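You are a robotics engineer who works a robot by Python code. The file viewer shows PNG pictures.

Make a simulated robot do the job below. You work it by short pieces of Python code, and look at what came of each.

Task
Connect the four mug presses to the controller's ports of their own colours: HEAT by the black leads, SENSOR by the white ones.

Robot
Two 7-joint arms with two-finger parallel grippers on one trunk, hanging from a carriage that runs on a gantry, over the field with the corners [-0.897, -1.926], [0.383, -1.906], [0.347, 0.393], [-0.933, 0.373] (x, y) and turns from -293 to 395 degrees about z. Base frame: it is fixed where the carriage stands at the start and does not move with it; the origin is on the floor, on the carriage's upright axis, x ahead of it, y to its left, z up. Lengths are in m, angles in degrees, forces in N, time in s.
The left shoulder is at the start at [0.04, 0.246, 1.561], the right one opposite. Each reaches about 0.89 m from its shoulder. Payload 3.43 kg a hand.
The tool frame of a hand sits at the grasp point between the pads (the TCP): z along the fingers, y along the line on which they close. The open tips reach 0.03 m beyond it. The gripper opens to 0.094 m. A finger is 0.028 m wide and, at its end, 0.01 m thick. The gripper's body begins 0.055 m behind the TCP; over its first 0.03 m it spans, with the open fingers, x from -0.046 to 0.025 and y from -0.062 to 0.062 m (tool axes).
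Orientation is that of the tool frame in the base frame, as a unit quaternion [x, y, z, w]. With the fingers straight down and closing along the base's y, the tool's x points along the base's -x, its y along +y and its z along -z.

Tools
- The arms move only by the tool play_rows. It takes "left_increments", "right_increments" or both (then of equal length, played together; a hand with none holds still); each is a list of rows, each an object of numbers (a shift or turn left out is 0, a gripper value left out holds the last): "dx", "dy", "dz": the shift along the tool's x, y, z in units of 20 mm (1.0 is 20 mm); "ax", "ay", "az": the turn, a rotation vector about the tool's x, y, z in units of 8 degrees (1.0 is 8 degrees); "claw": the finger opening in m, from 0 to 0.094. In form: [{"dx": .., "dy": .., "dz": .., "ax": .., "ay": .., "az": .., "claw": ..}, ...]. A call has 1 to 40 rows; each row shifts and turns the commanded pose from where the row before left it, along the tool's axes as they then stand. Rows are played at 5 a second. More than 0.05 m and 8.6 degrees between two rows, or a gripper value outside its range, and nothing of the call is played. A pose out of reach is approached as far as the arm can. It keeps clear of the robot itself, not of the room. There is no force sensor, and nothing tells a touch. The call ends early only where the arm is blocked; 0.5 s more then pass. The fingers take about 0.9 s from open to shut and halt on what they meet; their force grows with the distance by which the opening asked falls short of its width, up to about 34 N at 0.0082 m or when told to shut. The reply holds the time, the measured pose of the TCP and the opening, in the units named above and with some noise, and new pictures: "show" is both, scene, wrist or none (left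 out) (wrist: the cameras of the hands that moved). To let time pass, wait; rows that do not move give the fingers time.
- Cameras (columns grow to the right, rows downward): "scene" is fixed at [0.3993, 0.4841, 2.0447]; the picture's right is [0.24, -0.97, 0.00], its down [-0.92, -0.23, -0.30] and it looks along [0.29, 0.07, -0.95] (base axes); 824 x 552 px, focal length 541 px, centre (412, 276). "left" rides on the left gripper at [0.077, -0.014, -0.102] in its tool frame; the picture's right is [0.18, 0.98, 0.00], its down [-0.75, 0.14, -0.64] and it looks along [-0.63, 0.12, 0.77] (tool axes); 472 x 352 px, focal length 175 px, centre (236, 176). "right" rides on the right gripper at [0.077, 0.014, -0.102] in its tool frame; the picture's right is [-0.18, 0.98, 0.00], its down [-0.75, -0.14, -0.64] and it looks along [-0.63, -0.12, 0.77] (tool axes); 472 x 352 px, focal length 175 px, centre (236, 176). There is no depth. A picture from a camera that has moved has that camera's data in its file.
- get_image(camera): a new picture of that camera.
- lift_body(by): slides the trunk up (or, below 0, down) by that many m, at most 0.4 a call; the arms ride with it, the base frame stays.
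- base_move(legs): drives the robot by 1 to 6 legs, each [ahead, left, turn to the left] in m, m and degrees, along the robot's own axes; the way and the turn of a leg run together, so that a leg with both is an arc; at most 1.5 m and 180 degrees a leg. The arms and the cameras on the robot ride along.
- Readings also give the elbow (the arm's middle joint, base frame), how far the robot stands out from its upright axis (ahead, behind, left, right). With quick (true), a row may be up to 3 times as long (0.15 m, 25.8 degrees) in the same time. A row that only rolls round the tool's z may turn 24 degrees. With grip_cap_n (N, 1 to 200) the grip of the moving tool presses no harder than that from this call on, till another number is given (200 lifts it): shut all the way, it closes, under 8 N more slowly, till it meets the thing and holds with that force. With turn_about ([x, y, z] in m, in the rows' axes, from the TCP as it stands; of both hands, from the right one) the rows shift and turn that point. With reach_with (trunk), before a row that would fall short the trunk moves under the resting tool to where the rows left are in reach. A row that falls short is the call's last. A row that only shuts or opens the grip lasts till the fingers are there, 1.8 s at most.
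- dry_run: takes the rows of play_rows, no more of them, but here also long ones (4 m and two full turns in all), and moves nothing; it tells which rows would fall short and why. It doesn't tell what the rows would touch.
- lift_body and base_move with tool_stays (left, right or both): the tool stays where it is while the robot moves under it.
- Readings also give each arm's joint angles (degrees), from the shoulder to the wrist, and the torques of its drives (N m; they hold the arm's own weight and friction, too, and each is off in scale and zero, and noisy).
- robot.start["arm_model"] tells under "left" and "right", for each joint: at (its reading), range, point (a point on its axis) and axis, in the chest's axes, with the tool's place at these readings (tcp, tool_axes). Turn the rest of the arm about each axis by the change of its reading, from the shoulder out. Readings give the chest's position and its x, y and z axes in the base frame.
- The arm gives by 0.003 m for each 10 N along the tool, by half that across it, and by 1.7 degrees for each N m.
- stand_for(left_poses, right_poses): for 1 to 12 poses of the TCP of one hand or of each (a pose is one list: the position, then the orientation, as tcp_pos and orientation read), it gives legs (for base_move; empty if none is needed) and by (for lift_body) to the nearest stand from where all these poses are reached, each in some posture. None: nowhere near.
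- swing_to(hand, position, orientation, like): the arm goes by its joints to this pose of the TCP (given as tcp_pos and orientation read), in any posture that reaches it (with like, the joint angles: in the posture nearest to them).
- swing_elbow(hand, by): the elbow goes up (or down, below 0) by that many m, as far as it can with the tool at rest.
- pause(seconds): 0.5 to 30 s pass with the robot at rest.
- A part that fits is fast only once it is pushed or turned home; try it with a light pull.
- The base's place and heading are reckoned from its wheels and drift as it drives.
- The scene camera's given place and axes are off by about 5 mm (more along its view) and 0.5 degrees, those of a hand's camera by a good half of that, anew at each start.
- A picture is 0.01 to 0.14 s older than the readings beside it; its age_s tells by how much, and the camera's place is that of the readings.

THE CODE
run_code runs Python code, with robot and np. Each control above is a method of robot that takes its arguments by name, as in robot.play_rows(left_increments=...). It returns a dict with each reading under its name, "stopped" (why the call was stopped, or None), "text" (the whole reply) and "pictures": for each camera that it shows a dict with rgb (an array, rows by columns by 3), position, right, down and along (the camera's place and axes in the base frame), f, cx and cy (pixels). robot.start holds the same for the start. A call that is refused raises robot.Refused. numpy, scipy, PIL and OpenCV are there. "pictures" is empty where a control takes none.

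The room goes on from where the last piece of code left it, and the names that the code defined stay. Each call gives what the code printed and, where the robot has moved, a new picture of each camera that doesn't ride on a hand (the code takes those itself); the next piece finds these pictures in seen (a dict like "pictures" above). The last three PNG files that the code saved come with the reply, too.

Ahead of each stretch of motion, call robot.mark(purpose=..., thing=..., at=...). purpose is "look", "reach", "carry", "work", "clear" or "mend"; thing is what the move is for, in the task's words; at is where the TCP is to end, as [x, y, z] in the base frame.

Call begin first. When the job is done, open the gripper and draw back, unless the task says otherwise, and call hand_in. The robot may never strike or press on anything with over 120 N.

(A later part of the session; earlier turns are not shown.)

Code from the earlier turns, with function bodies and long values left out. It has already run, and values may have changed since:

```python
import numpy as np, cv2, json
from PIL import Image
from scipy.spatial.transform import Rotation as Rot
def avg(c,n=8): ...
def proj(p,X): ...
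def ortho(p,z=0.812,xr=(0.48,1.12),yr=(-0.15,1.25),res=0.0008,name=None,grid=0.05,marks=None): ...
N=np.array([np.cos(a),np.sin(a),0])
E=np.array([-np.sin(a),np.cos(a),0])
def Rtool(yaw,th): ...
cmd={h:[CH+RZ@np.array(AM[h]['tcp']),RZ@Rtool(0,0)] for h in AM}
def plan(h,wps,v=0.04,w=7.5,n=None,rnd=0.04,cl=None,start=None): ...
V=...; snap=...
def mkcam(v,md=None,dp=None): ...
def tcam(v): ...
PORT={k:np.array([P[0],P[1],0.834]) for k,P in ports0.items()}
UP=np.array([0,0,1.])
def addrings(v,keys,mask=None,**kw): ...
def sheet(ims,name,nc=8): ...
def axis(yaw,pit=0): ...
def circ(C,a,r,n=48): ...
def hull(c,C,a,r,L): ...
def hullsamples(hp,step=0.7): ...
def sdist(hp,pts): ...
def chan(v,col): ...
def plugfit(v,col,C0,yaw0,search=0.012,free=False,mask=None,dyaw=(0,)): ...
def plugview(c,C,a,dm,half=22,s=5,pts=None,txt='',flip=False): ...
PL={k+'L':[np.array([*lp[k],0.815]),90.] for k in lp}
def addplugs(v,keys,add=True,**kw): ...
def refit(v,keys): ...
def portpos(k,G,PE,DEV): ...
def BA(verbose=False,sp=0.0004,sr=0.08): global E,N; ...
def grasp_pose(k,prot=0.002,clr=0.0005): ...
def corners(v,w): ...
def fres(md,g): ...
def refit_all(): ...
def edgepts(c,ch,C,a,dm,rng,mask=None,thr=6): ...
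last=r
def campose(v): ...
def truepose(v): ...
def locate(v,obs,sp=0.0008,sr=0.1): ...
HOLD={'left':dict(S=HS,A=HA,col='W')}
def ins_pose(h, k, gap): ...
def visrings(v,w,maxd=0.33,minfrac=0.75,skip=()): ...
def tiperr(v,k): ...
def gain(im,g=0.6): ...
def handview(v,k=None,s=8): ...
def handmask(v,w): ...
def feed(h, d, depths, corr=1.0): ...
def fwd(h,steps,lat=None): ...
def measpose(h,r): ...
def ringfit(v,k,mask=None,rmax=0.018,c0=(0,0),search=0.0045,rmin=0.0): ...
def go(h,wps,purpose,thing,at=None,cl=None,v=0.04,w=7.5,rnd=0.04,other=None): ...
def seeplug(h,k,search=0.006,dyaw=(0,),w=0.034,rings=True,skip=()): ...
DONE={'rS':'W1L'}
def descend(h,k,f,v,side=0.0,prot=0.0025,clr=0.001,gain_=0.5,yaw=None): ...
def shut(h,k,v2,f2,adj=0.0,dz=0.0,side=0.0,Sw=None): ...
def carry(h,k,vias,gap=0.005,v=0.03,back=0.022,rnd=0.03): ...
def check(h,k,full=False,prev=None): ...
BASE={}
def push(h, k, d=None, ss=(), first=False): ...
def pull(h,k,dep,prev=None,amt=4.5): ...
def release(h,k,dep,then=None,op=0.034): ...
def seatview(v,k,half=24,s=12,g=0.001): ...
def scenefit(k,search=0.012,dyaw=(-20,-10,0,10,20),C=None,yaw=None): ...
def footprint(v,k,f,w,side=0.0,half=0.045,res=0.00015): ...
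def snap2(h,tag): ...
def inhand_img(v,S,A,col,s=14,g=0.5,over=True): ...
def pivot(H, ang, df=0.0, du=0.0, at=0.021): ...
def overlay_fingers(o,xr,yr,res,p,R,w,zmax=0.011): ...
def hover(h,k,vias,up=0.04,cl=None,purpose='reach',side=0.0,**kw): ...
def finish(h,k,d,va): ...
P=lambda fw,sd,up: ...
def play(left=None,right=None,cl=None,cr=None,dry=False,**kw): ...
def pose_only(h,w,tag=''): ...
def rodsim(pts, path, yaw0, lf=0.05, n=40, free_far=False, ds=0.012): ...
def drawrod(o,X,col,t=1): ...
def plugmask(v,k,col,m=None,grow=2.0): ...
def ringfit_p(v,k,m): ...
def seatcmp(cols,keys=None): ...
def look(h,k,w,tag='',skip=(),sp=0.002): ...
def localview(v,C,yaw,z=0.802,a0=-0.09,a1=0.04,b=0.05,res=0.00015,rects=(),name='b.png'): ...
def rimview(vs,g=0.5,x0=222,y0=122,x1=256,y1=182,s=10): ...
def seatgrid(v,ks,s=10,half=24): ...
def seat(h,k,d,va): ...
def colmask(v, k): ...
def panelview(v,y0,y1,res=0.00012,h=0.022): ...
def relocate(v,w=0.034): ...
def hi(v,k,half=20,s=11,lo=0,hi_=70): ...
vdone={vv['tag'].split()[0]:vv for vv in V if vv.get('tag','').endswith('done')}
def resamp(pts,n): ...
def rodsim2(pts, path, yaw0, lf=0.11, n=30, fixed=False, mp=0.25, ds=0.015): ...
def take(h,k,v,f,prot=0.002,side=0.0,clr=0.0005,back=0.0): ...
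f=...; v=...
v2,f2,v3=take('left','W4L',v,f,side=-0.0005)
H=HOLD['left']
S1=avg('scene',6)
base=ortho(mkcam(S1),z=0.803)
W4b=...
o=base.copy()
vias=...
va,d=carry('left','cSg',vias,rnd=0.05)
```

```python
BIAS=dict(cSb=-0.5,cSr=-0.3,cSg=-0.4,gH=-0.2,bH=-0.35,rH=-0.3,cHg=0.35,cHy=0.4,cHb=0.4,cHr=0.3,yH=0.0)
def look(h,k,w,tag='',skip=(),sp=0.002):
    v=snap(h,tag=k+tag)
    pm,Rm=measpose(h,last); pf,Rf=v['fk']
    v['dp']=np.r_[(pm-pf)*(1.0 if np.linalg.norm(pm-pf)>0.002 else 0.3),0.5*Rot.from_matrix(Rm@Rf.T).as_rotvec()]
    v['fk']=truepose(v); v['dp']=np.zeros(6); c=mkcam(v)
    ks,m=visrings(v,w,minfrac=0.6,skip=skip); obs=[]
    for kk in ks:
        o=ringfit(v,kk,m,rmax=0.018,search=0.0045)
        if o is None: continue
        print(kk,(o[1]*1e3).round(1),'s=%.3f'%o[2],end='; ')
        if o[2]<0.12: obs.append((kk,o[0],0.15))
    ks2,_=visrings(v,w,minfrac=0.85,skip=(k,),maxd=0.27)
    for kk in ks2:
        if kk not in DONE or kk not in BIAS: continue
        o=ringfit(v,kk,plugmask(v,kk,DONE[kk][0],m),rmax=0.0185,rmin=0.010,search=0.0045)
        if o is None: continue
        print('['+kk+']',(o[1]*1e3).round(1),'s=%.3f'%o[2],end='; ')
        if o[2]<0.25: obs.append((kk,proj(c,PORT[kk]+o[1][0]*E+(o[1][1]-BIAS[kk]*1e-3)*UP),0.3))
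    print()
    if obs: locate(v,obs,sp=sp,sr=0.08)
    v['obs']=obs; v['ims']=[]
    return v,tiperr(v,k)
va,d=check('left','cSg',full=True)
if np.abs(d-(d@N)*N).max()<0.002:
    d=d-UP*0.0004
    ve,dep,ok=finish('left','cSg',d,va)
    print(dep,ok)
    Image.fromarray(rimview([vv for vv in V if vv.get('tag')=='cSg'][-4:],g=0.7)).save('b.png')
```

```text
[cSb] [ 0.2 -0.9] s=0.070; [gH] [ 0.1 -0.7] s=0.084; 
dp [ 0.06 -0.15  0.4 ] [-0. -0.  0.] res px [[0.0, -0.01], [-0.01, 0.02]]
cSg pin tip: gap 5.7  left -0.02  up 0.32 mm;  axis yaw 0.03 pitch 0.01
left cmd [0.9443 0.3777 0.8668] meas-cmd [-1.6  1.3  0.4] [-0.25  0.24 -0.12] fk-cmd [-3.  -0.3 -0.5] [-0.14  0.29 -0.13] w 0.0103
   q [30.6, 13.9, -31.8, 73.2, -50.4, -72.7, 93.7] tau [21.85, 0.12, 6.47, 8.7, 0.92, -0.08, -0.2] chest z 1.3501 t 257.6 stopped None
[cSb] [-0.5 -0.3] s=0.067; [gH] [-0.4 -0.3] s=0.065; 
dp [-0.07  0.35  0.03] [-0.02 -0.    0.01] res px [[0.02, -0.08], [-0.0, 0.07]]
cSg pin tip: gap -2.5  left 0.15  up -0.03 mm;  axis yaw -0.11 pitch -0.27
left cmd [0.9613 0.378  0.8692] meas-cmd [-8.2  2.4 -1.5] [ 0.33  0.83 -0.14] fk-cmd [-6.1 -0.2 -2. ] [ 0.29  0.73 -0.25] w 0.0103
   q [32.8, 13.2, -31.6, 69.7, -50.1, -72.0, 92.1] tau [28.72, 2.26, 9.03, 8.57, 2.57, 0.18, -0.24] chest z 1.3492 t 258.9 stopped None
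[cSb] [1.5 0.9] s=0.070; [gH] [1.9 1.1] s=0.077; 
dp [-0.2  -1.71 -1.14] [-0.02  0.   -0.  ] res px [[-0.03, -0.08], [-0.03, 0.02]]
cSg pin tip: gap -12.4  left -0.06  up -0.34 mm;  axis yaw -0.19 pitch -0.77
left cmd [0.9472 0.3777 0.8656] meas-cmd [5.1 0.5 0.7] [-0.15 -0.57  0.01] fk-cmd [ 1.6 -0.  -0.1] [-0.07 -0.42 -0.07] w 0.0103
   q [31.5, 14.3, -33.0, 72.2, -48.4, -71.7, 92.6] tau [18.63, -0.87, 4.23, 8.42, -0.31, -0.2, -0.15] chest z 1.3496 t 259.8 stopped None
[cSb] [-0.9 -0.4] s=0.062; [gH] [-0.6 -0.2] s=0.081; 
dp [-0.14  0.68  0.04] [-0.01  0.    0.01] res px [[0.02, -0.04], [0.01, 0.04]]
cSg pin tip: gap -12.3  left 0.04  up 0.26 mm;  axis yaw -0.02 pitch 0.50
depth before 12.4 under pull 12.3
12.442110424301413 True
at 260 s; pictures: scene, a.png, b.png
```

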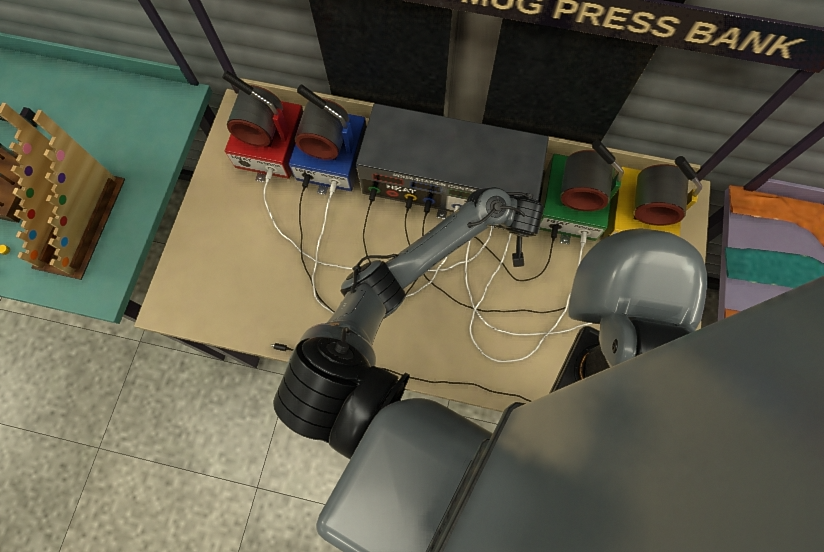

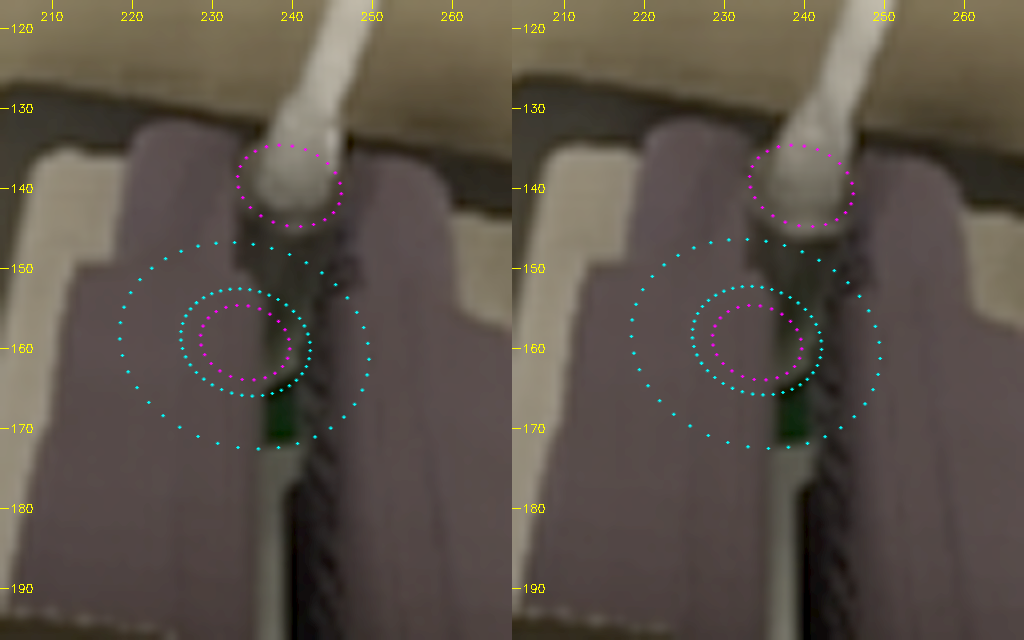

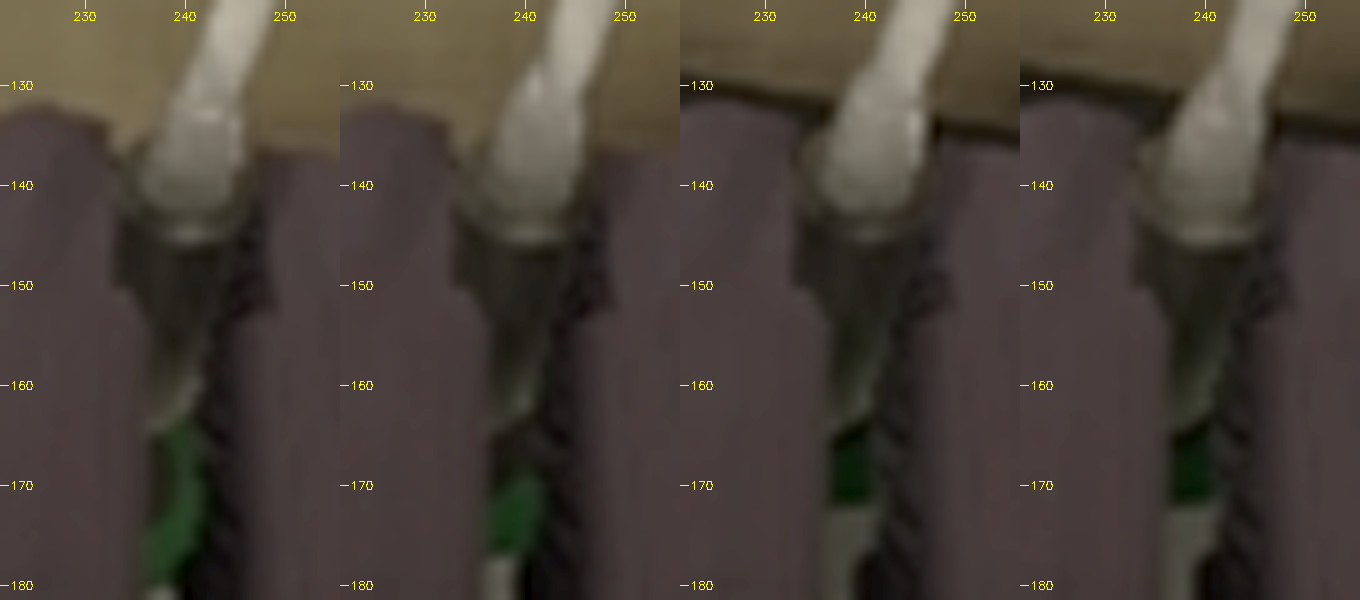

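```python
v=release('left','cSg',dep)
S1=avg('scene',6); S1['h']='scene'
S=scenefit('B4L',search=0.006)
base=ortho(mkcam(S1),z=0.803,name='a.png')
g=grasp_pose('B4L'); hv=(g[0]-axis(PL['B4L'][1])*0.008+UP*0.04,g[1])
via=[(np.array([0.85,0.42,0.915]),Rtool(8,20)),(np.array([0.61,0.74,0.905]),Rtool(78,20))]
pl=plan('left',via+[hv]); pl2=plan('left',[g],v=0.02,start=hv)
HOLD['left']=dict(S=np.array([-0.0148,0,0.0335]),A=np.array([-np.cos(np.radians(20)),0,np.sin(np.radians(20))]),col='B',key='B4L')
cv=[(np.array([0.553,0.85,0.858]),Rtool(91,20)),(np.array([0.64,1.0,0.872]),Rtool(64,20)),(np.array([0.78,1.07,0.874]),Rtool(24,20)),(np.array([0.87,1.063,0.872]),Rtool(3,20)),ins_pose('left','rH',0.015),ins_pose('left','rH',-0.012)]
pl3=plan('left',cv,v=0.048,w=8.3,start=g); print(len(pl),len(pl2),len(pl3))
r=play(left=(pl+pl2+pl3)[:40],dry=True)
```

```text
left cmd [0.9217 0.3773 0.8965] meas-cmd [ 1.8  2.8 -1. ] [ 0.22  0.13 -0.16] fk-cmd [-0.3  1.2  0. ] [0.21 0.11 0.06] w 0.0335
   q [26.1, 10.5, -23.3, 80.9, -58.0, -81.6, 95.2] tau [18.59, -0.84, 4.49, 8.04, 0.25, -0.11, -0.17] chest z 1.3509 t 261.7 stopped None
B4L was [0.5467 0.8411 0.8068] 91.9 scene [0.5467 0.8408 0.8068] 92.1 rms 0.17 n 40
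17 4 15
DRY 36 every row is in reach
at 262 s; pictures: scene, c.png, b.png, a.png
```

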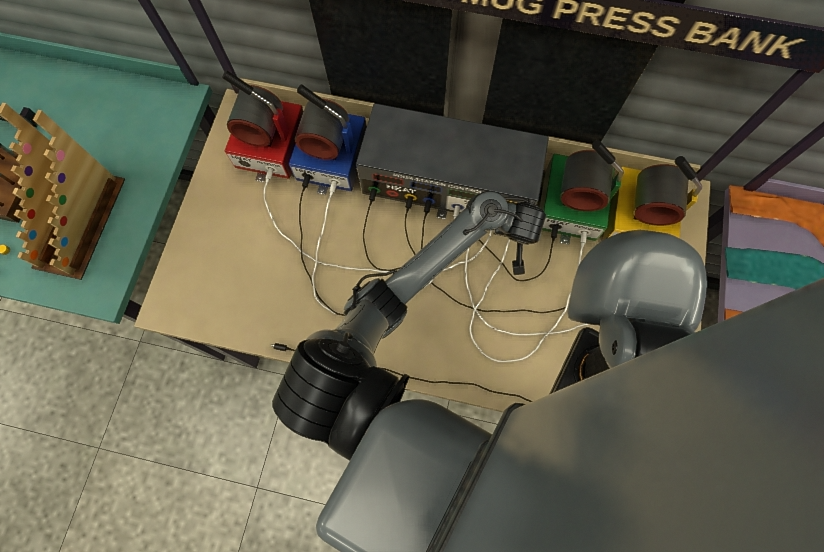

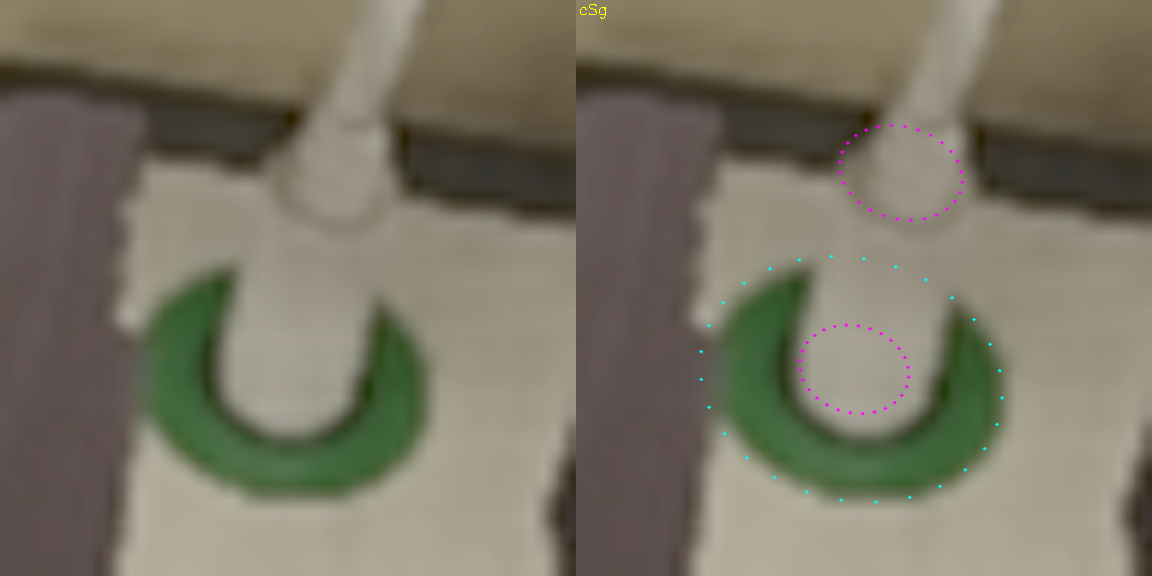

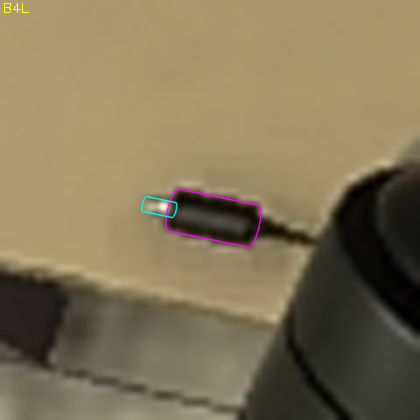

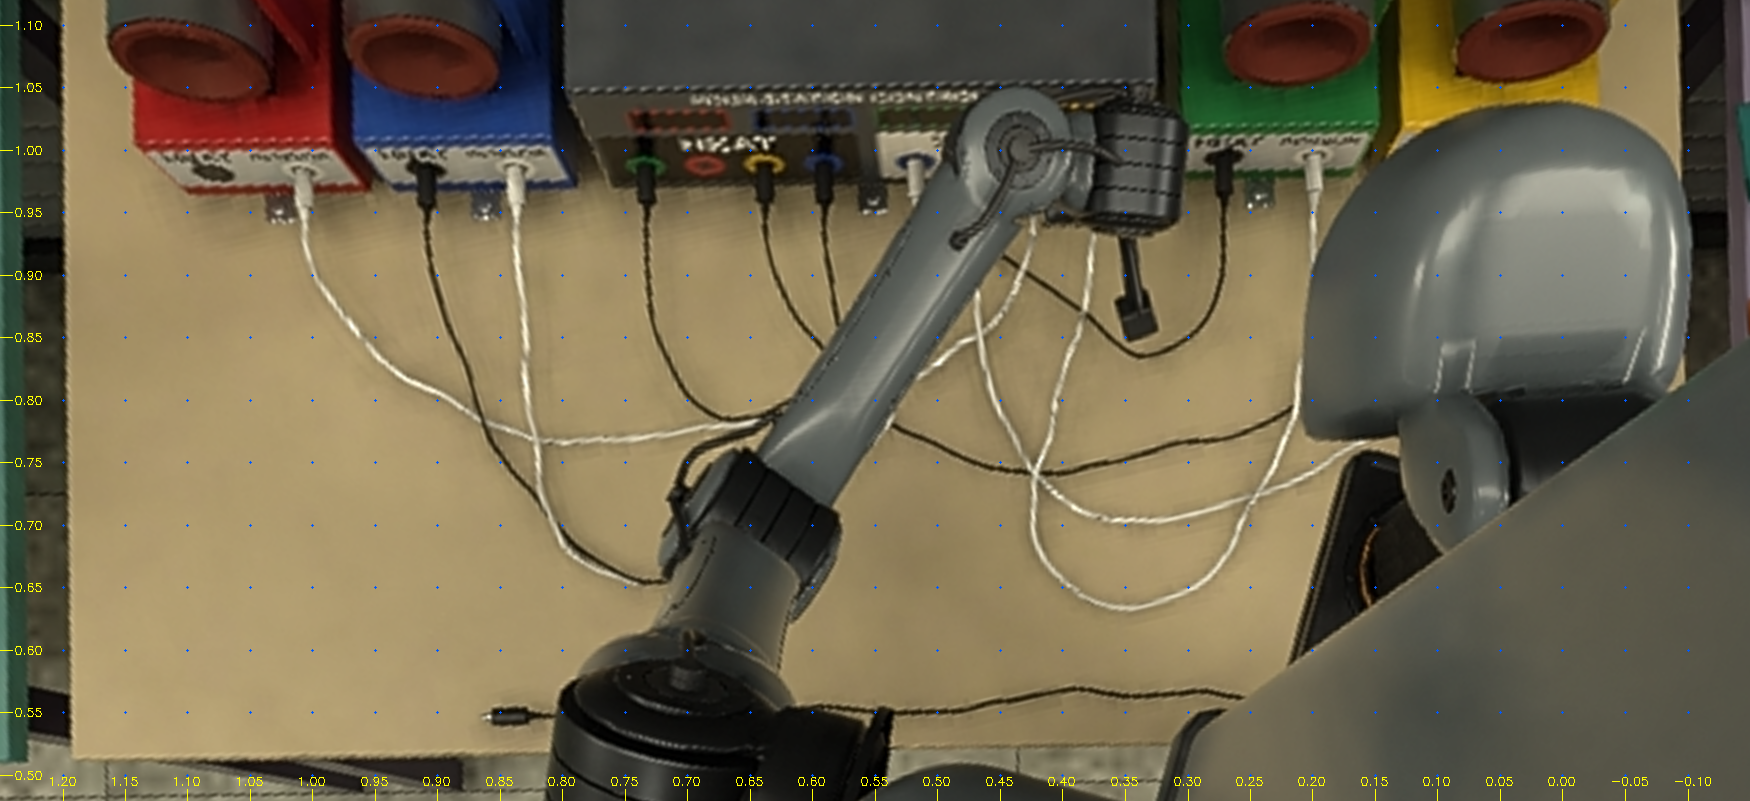

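```python
v,f=hover('left','B4L',via,cl=0.030,search=0.005,dyaw=(-4,0,4))
```

```text
DRY 17 every row is in reach
left cmd [0.5475 0.821  0.8733] meas-cmd [1.  2.  0.3] [ 0.13 -0.31  0.13] fk-cmd [-0.9  1.7  0.9] [ 0.11 -0.24  0.27] w 0.0295
   q [-41.8, -11.7, 49.1, 130.2, -43.7, -81.4, 108.3] tau [-5.93, 2.9, 4.27, 8.27, 0.44, -0.2, -0.14] chest z 1.3504 t 265.6 stopped None
B4L was [0.5467 0.8408 0.8068] 92.1 now [0.5463 0.8415 0.8068] 92.0 rms 0.10 n 85
true-cmd [-0.8  1.6  0.8] tip clearance 41.3
at 266 s; pictures: scene, a.png, b.png
```

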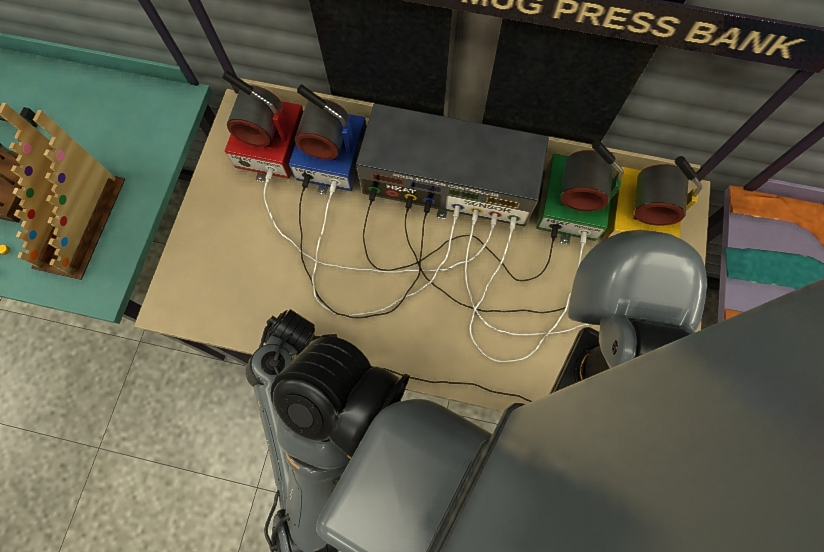

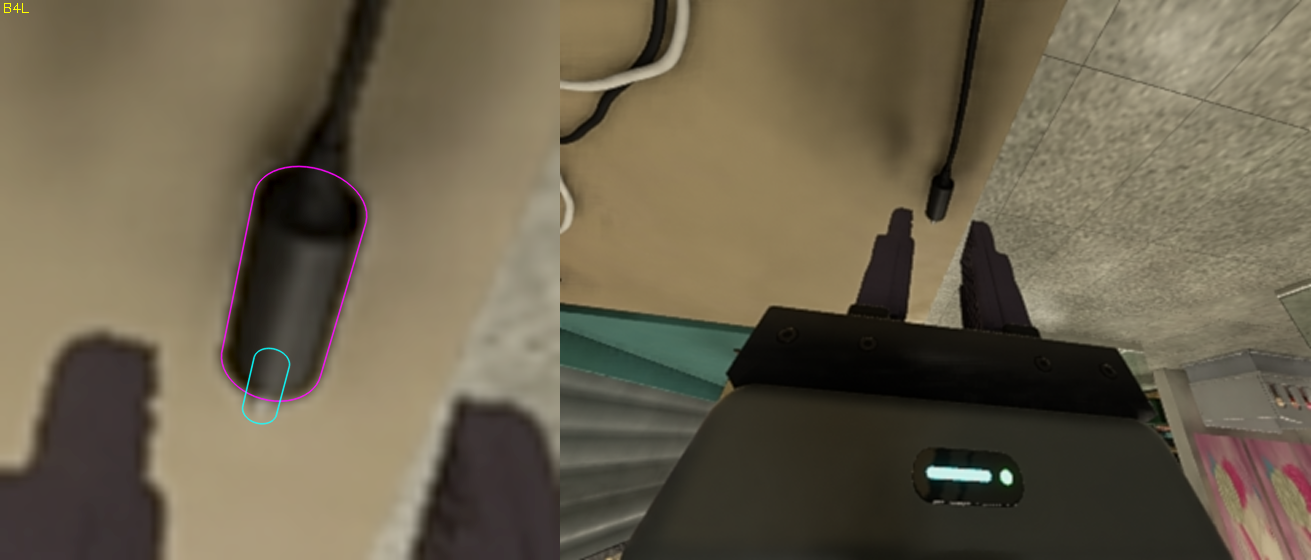

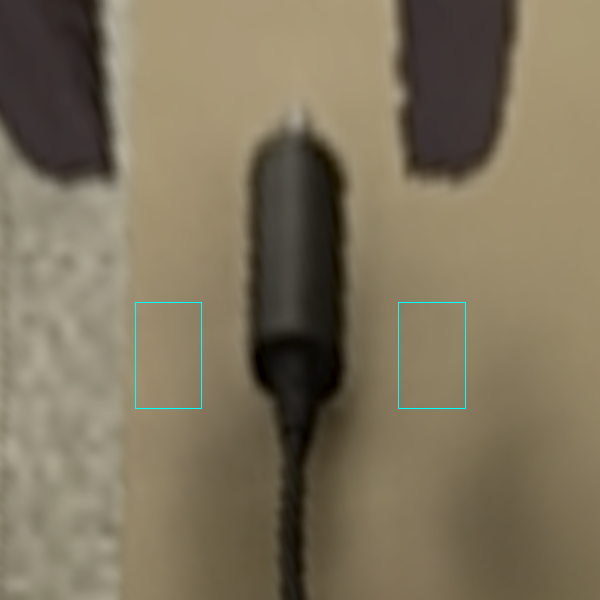

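```python
v2,f2,v3=take('left','B4L',v,f)
print(v3 is not None, last['left_grip_width'])
if v3 is not None: Image.fromarray(rimview([v3]+[vv for vv in V if vv.get('tag') in ('B3L shut','B2L shut')],g=0.7)).save('b.png')
```

```text
DRY 4 every row is in reach
left cmd [0.5473 0.8286 0.8328] meas-cmd [1.3 1.7 1.8] [ 0.13 -0.31  0.21] fk-cmd [0.3 0.2 1.3] [ 0.1  -0.22  0.26] w 0.0295
   q [-50.6, 2.9, 36.4, 123.1, -36.0, -74.6, 120.3] tau [-5.85, 3.17, 5.49, 7.28, 0.33, -0.29, -0.21] chest z 1.3504 t 267.4 stopped None
B4L was [0.5463 0.8415 0.8068] 92.0 now [0.5463 0.8406 0.8068] 91.8 rms 0.12 n 93
true-cmd [0.2 0.3 1.4] tip clearance 1.5
low minus hover along axis -0.9
protrusion 1.8 side 0.9
left cmd [0.5473 0.8286 0.8315] meas-cmd [0.9 1.4 1.1] [0.12 0.01 0.27] fk-cmd [-0.4  0.6  1.7] [ 0.04 -0.07  0.31] w 0.0134
   q [-50.5, 2.8, 36.5, 122.9, -36.1, -74.6, 120.2] tau [-6.01, 4.35, 4.35, 6.73, 0.55, 0.44, -0.09] chest z 1.3504 t 268.5 stopped None
shoulder in tool [-0.0145  0.      0.0332] lean 20.08 protrusion 1.6 clearance 0.2
True 0.0134
at 269 s; pictures: scene, a.png, b.png
```

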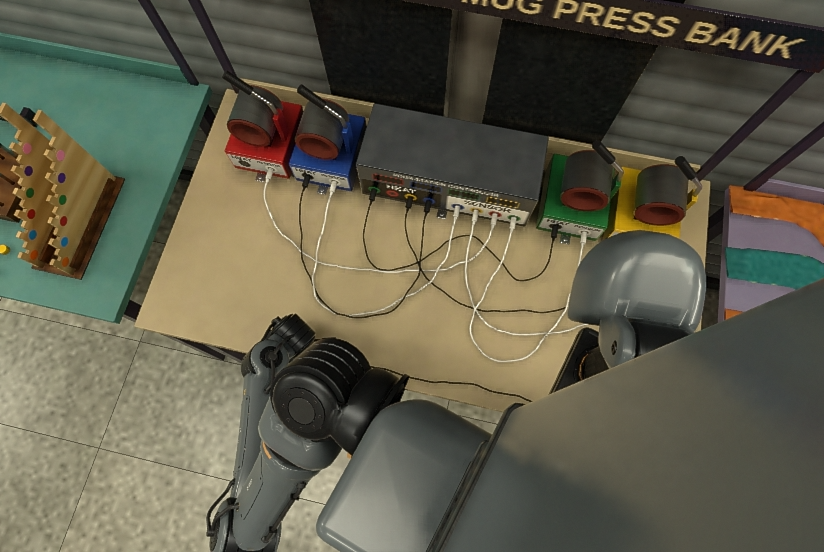

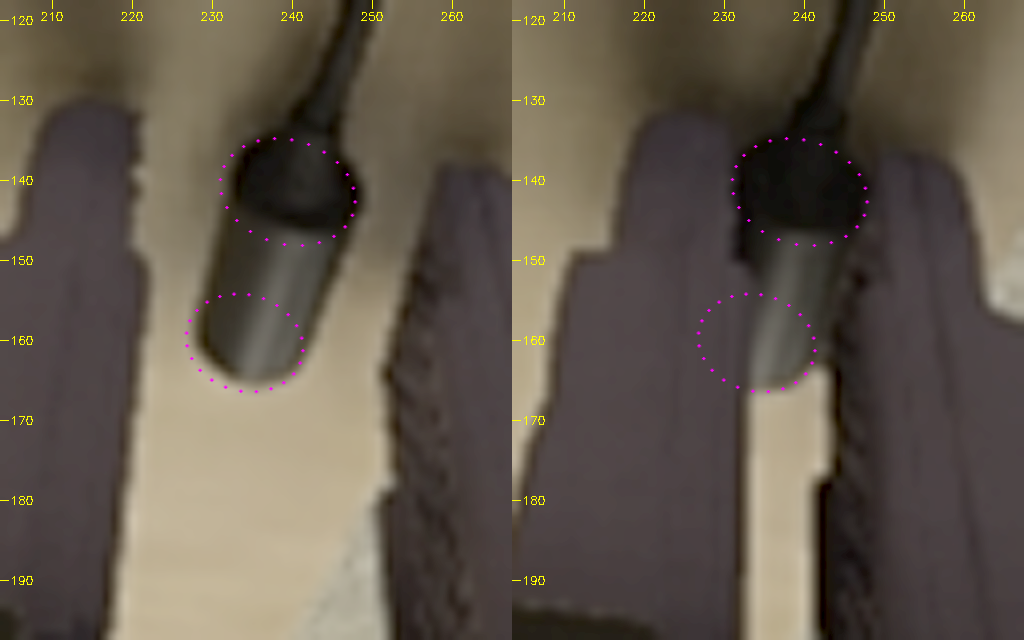

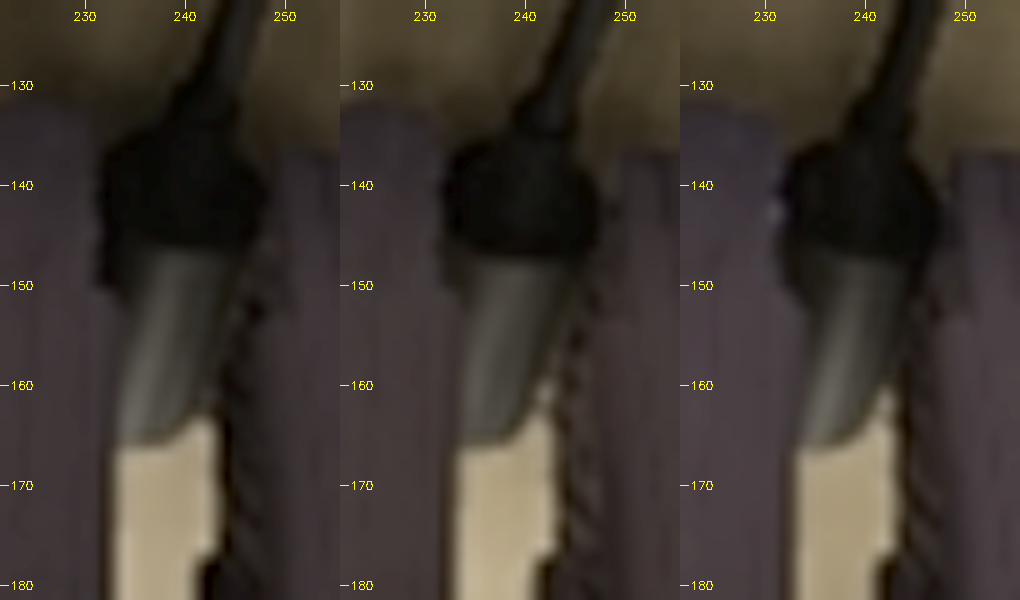

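```python
vias=[(np.array([0.552,0.858,0.857]),Rtool(90,20)),(np.array([0.63,1.0,0.870]),Rtool(66,20)),(np.array([0.77,1.075,0.873]),Rtool(28,20)),(np.array([0.865,1.064,0.872]),Rtool(4,20))]
va,d=carry('left','rH',vias,rnd=0.05)
Image.fromarray(rimview([v3,va,[vv for vv in V if vv.get('tag')=='bH'][0]],g=0.55)).save('b.png')
```

```text
DRY 20 every row is in reach
left cmd [0.9251 1.0617 0.8649] meas-cmd [2.  0.2 2.1] [ 0.41 -0.31  0.11] fk-cmd [-0.1 -0.8  1.6] [ 0.31 -0.3   0.14] w 0.0134
   q [30.1, 54.5, 28.2, 11.9, -46.5, -39.2, 3.0] tau [10.91, 17.81, 1.81, 7.39, -0.2, 0.53, -0.04] chest z 1.3511 t 273.2 stopped None
[bH] [-0.1  0.5] s=0.065; 
dp [-0.18  0.27 -0.69] [ 0.01  0.   -0.  ] res px [[0.01, -0.02]]
rH pin tip: gap 5.0  left -0.29  up 1.24 mm;  axis yaw 0.12 pitch 0.31
at 273 s; pictures: scene, a.png, b.png
```

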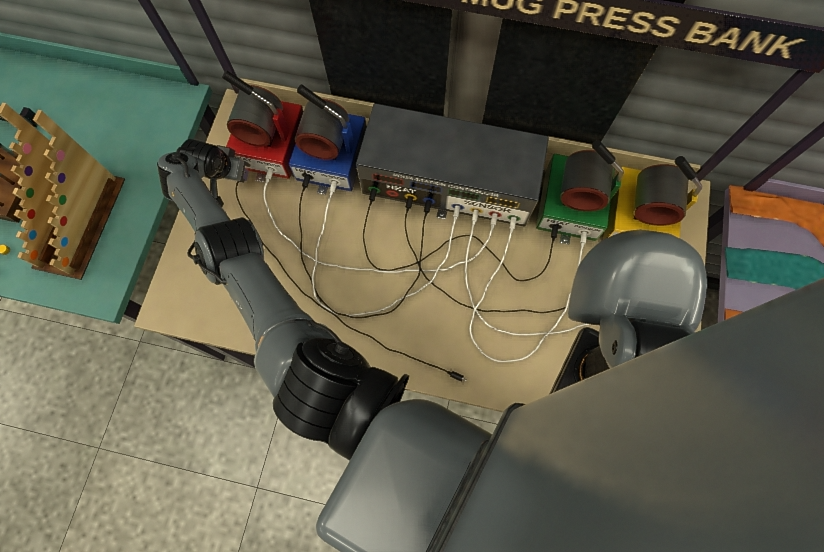

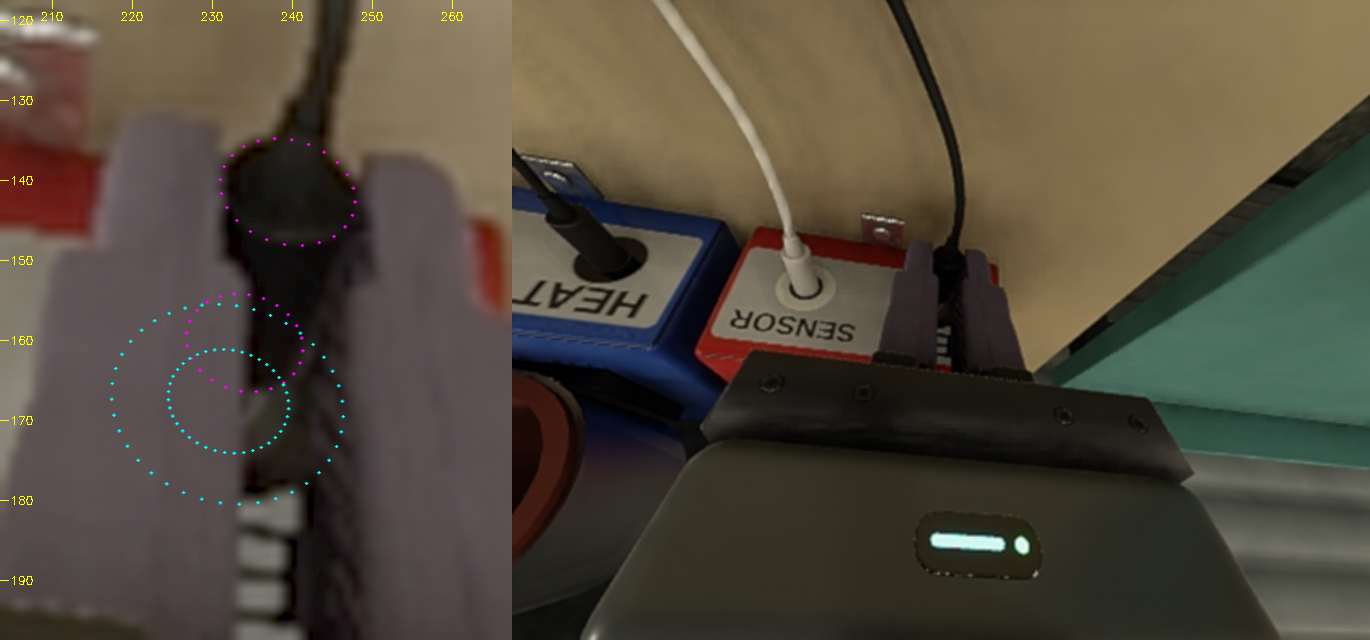

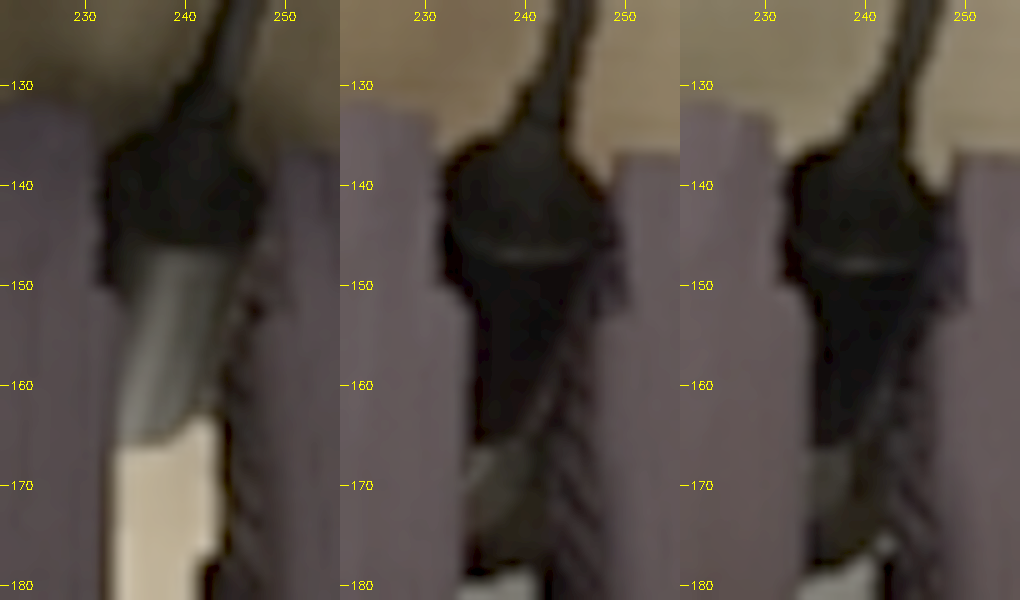

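```python
p_,R_=cmd['left']; r=play(left=[(p_-d+N*s*1e-3+UP*s*0.13e-3,R_) for s in (0,4,8,12,16,19,21)],dry=True)
def wmask(v,k,m):
    c=mkcam(v); mk=np.zeros(v['rgb'].shape[:2],np.uint8)
    hp=hull(c,PORT[k]-N*(0.006+0.018),N,0.0075,0.036); cv2.fillPoly(mk,[hp.round().astype(np.int32)],1)
    return m&(mk==0)
def wfit(v,k,w):
    return ringfit(v,k,wmask(v,k,handmask(v,w)),rmax=0.0175,rmin=0.004,search=0.0015)
for u,kk,w in ((va,'rS',0.0134),([vv for vv in V if vv.get('tag')=='bH'][0],'rS',0.0134),([vv for vv in V if vv.get('tag')=='bH'][-1],'rS',0.0134),([vv for vv in V if vv.get('tag')=='cSg'][-1],'gS',0.0105),([vv for vv in V if vv.get('tag')=='gS'][-1],'yS',0.0105),(vdone['rS'],'rS',0.034),([vv for vv in V if vv.get('tag')=='bS done'][-1],'bS',0.034)):
    o=wfit(u,kk,w); print(u['tag'],kk,(o[1]*1e3).round(2),round(o[2],3))
Image.fromarray(seatgrid(va,['bH','rS'])).save('b.png')
```

```text
DRY 7 every row is in reach
rH rS [-0.12 -0.19] 0.274
bH rS [ 0.01 -0.03] 0.307
bH rS [ 0.05 -0.25] 0.287
cSg gS [0.01 0.  ] 0.25
gS yS [-0.19  0.22] 0.257
rS done rS [-0.06 -0.16] 0.246
bS done bS [ 0.31 -0.43] 0.253
at 273 s; pictures: scene, b.png
```

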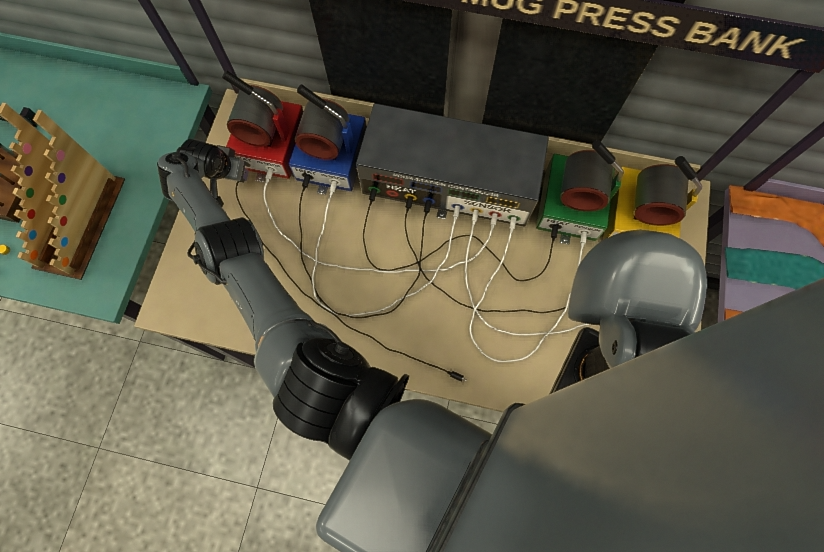

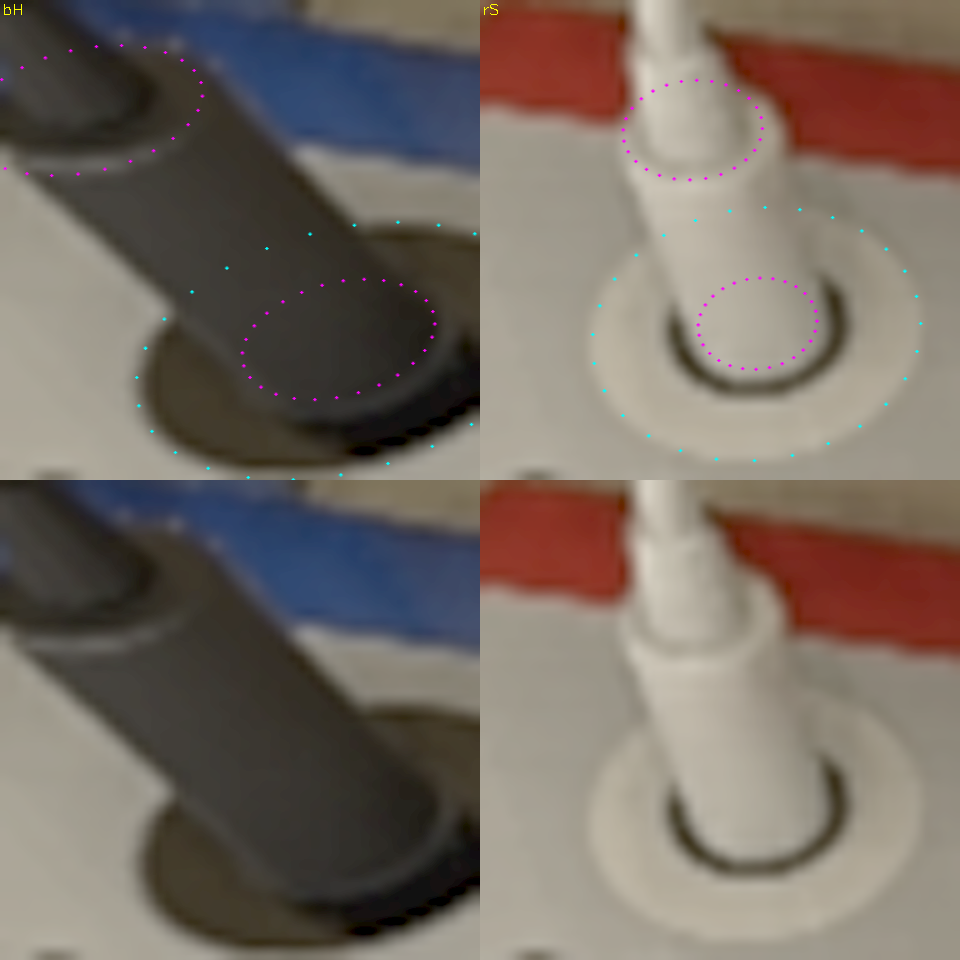

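```python
_look1=look
def look(h,k,w,tag='',skip=(),sp=0.002):
    v=snap(h,tag=k+tag)
    pm,Rm=measpose(h,last); pf,Rf=v['fk']
    v['dp']=np.r_[(pm-pf)*(1.0 if np.linalg.norm(pm-pf)>0.002 else 0.3),0.5*Rot.from_matrix(Rm@Rf.T).as_rotvec()]
    v['fk']=truepose(v); v['dp']=np.zeros(6); allobs=[]
    for it in range(2):
        c=mkcam(v); ks,m=visrings(v,w,minfrac=0.6,skip=skip); obs=[]; sr_=0.0045 if it==0 else 0.0015
        for kk in ks:
            o=ringfit(v,kk,m,rmax=0.018,search=sr_)
            if o is not None and o[2]<0.12: obs.append((kk,o[0],0.15))
        for kk in visrings(v,w,minfrac=0.85,skip=(k,),maxd=0.27)[0]:
            if kk not in DONE: continue
            if kk in BIAS: o=ringfit(v,kk,plugmask(v,kk,DONE[kk][0],m),rmax=0.0185,rmin=0.010,search=sr_); lim=0.25; bi=BIAS[kk]
            elif kk in ('rS','bS','gS','yS') and it==1: o=wfit(v,kk,w); lim=0.38; bi=-0.1
            else: continue
            if o is None: continue
            if it: print('['+kk+']',(o[1]*1e3).round(1),'s=%.3f'%o[2],end='; ')
            if o[2]<lim: obs.append((kk,proj(c,PORT[kk]+o[1][0]*E+(o[1][1]-bi*1e-3)*UP),0.3))
        if obs: locate(v,obs,sp=sp,sr=0.08)
    v['obs']=obs; v['ims']=[]
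    return v,tiperr(v,k)
va,d=check('left','rH',full=True)
if np.abs(d-(d@N)*N).max()<0.0025:
    d=d-UP*0.0001
    push('left','rH',d,[d@N*1e3*0.55,-1,2,5])
    vb,d=check('left','rH',prev=va)
    Image.fromarray(rimview([vv for vv in V if vv.get('tag')=='rH'][-2:]+[vv for vv in V if vv.get('tag')=='bH'][1:2],g=0.55)).save('b.png')
```

```text
dp [-0.18  0.27 -0.69] [ 0.01  0.   -0.  ] res px [[0.01, -0.02]]
[rS] [-0.1 -0.2] s=0.276; [bH] [ 0.  -0.3] s=0.067; dp [-0.3   0.41 -0.58] [ 0.01  0.   -0.01] res px [[0.01, 0.05], [0.01, -0.07]]
rH pin tip: gap 5.1  left -0.14  up 1.36 mm;  axis yaw 0.12 pitch 0.31
left cmd [0.9352 1.062  0.8639] meas-cmd [-1.1 -0.5  0.4] [-0.07  0.27  0.14] fk-cmd [-1.1  0.2  1.5] [-0.03  0.21  0.14] w 0.0134
   q [32.8, 52.4, 39.3, 10.2, -36.2, -47.6, -12.0] tau [12.46, 17.64, 2.37, 8.87, 0.21, 1.0, -0.14] chest z 1.3514 t 274.3 stopped None
dp [0.91 0.78 0.17] [-0.   -0.    0.01] res px [[0.02, 0.02]]
[rS] [-0.4 -0.4] s=0.290; [bH] [-0.  -0.3] s=0.076; dp [0.57 1.23 0.56] [ 0.01 -0.   -0.01] res px [[0.04, 0.15], [0.0, -0.11]]
rH pin tip: gap -2.9  left 0.02  up -0.19 mm;  axis yaw 0.14 pitch -0.24
at 274 s; pictures: scene, a.png, b.png
```

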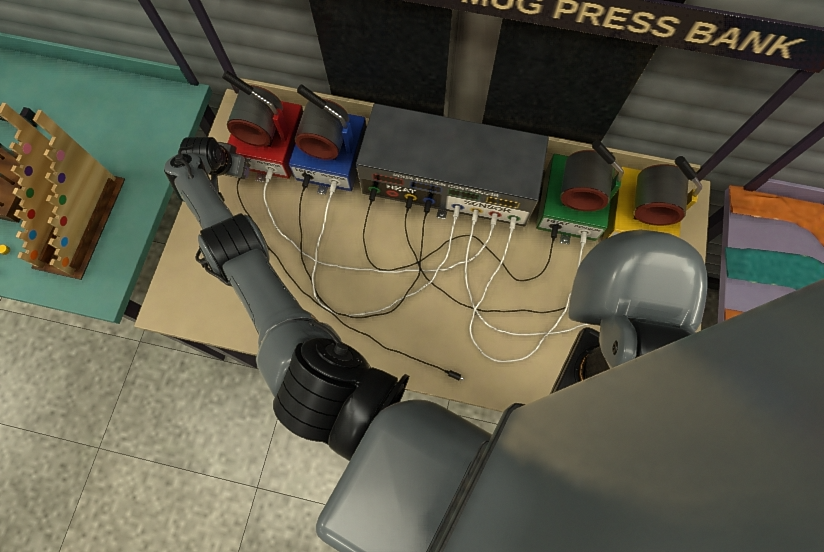

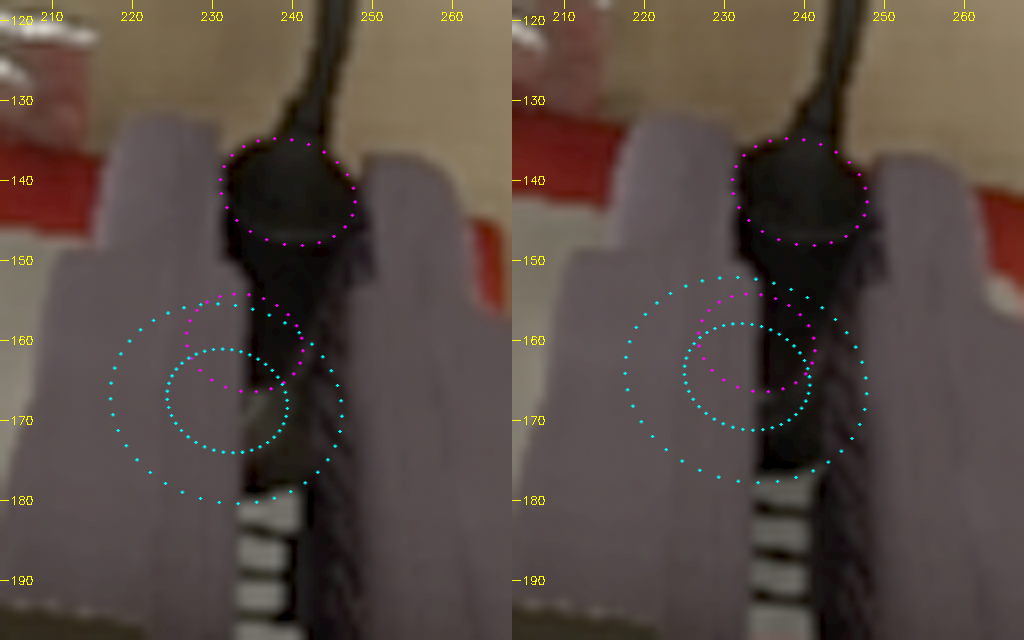

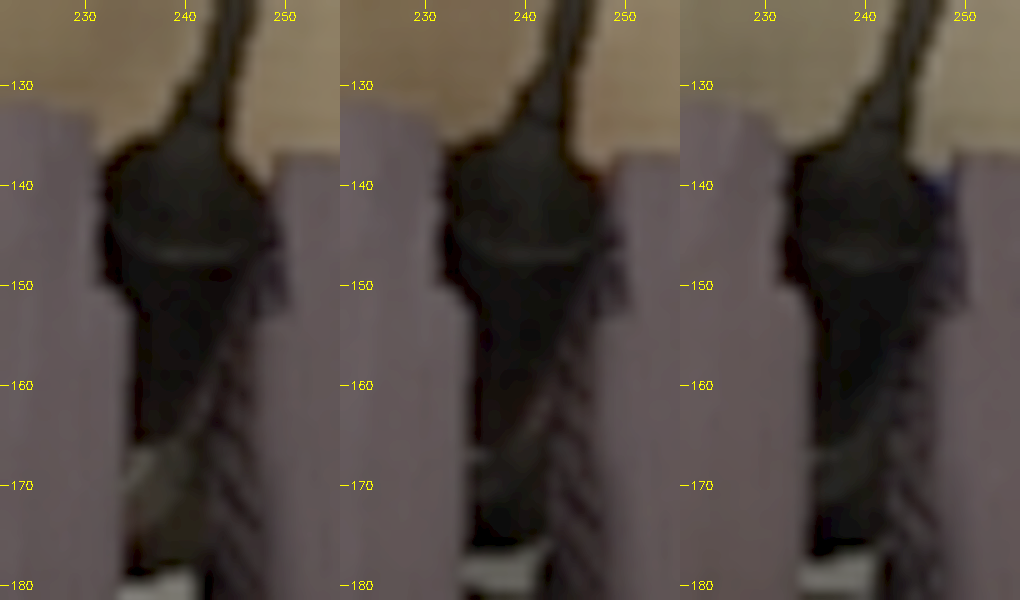

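```python
b_,R_=BASE['left']; BASE['left']=(b_+UP*0.0003,R_); b_=BASE['left'][0]
r=play(left=[(b_+N*s*1e-3+UP*s*0.12e-3,R_) for s in (9,13,16.5,19.5,20.5)],dry=True)
if 'every row is in reach' in r['text']:
    push('left','rH',None,[9,13,16.5,19.5,20,20])
    vc,d=check('left','rH',prev=vb); dep=d@N*1e3
    if dep>8.2: ve,d=pull('left','rH',dep,prev=vc)
    Image.fromarray(rimview([vv for vv in V if vv.get('tag')=='rH'][-3:]+[vv for vv in V if vv.get('tag')=='bH'][-2:],g=0.55)).save('b.png')
```

```text
DRY 5 every row is in reach
left cmd [0.9502 1.0622 0.8663] meas-cmd [-7.2  1.3 -0.7] [-0.37  1.19 -0.14] fk-cmd [-5.3  1.2  2. ] [-0.29  0.96 -0.17] w 0.0134
   q [35.2, 49.8, 48.4, 11.8, -23.8, -54.9, -27.1] tau [18.24, 15.52, 2.6, 11.66, -0.53, 4.27, -0.08] chest z 1.3503 t 275.5 stopped None
dp [-0.66 -0.34 -0.39] [ 0.    0.   -0.01] res px [[-0.01, -0.02]]
[rS] [-0.1 -0.3] s=0.327; [bH] [ 0.  -0.3] s=0.071; dp [-0.68 -0.26 -0.28] [ 0.01  0.   -0.01] res px [[0.0, 0.06], [-0.0, -0.08]]
rH pin tip: gap -10.2  left 0.10  up -0.24 mm;  axis yaw -0.17 pitch -1.08
left cmd [0.9359 1.062  0.863 ] meas-cmd [5.6 0.8 2.9] [ 0.27 -0.2   0.2 ] fk-cmd [1.8 0.8 1.8] [ 0.35 -0.16  0.28] w 0.0134
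   q [28.1, 45.4, 53.6, 23.1, -28.0, -57.8, -22.8] tau [10.6, 19.52, 1.21, 7.75, -0.22, -0.78, -0.28] chest z 1.3505 t 276.4 stopped None
dp [-0.36  0.24 -0.89] [ 0.01  0.   -0.  ] res px [[0.01, -0.03]]
[rS] [0.2 0.2] s=0.315; [bH] [ 0.  -0.3] s=0.066; dp [-0.28  0.07 -1.1 ] [-0.    0.    0.01] res px [[-0.0, -0.12], [0.01, 0.07]]
rH pin tip: gap -9.7  left 0.28  up 0.00 mm;  axis yaw 0.25 pitch 0.18
depth before 10.2 under pull 9.7
at 276 s; pictures: scene, a.png, b.png
```

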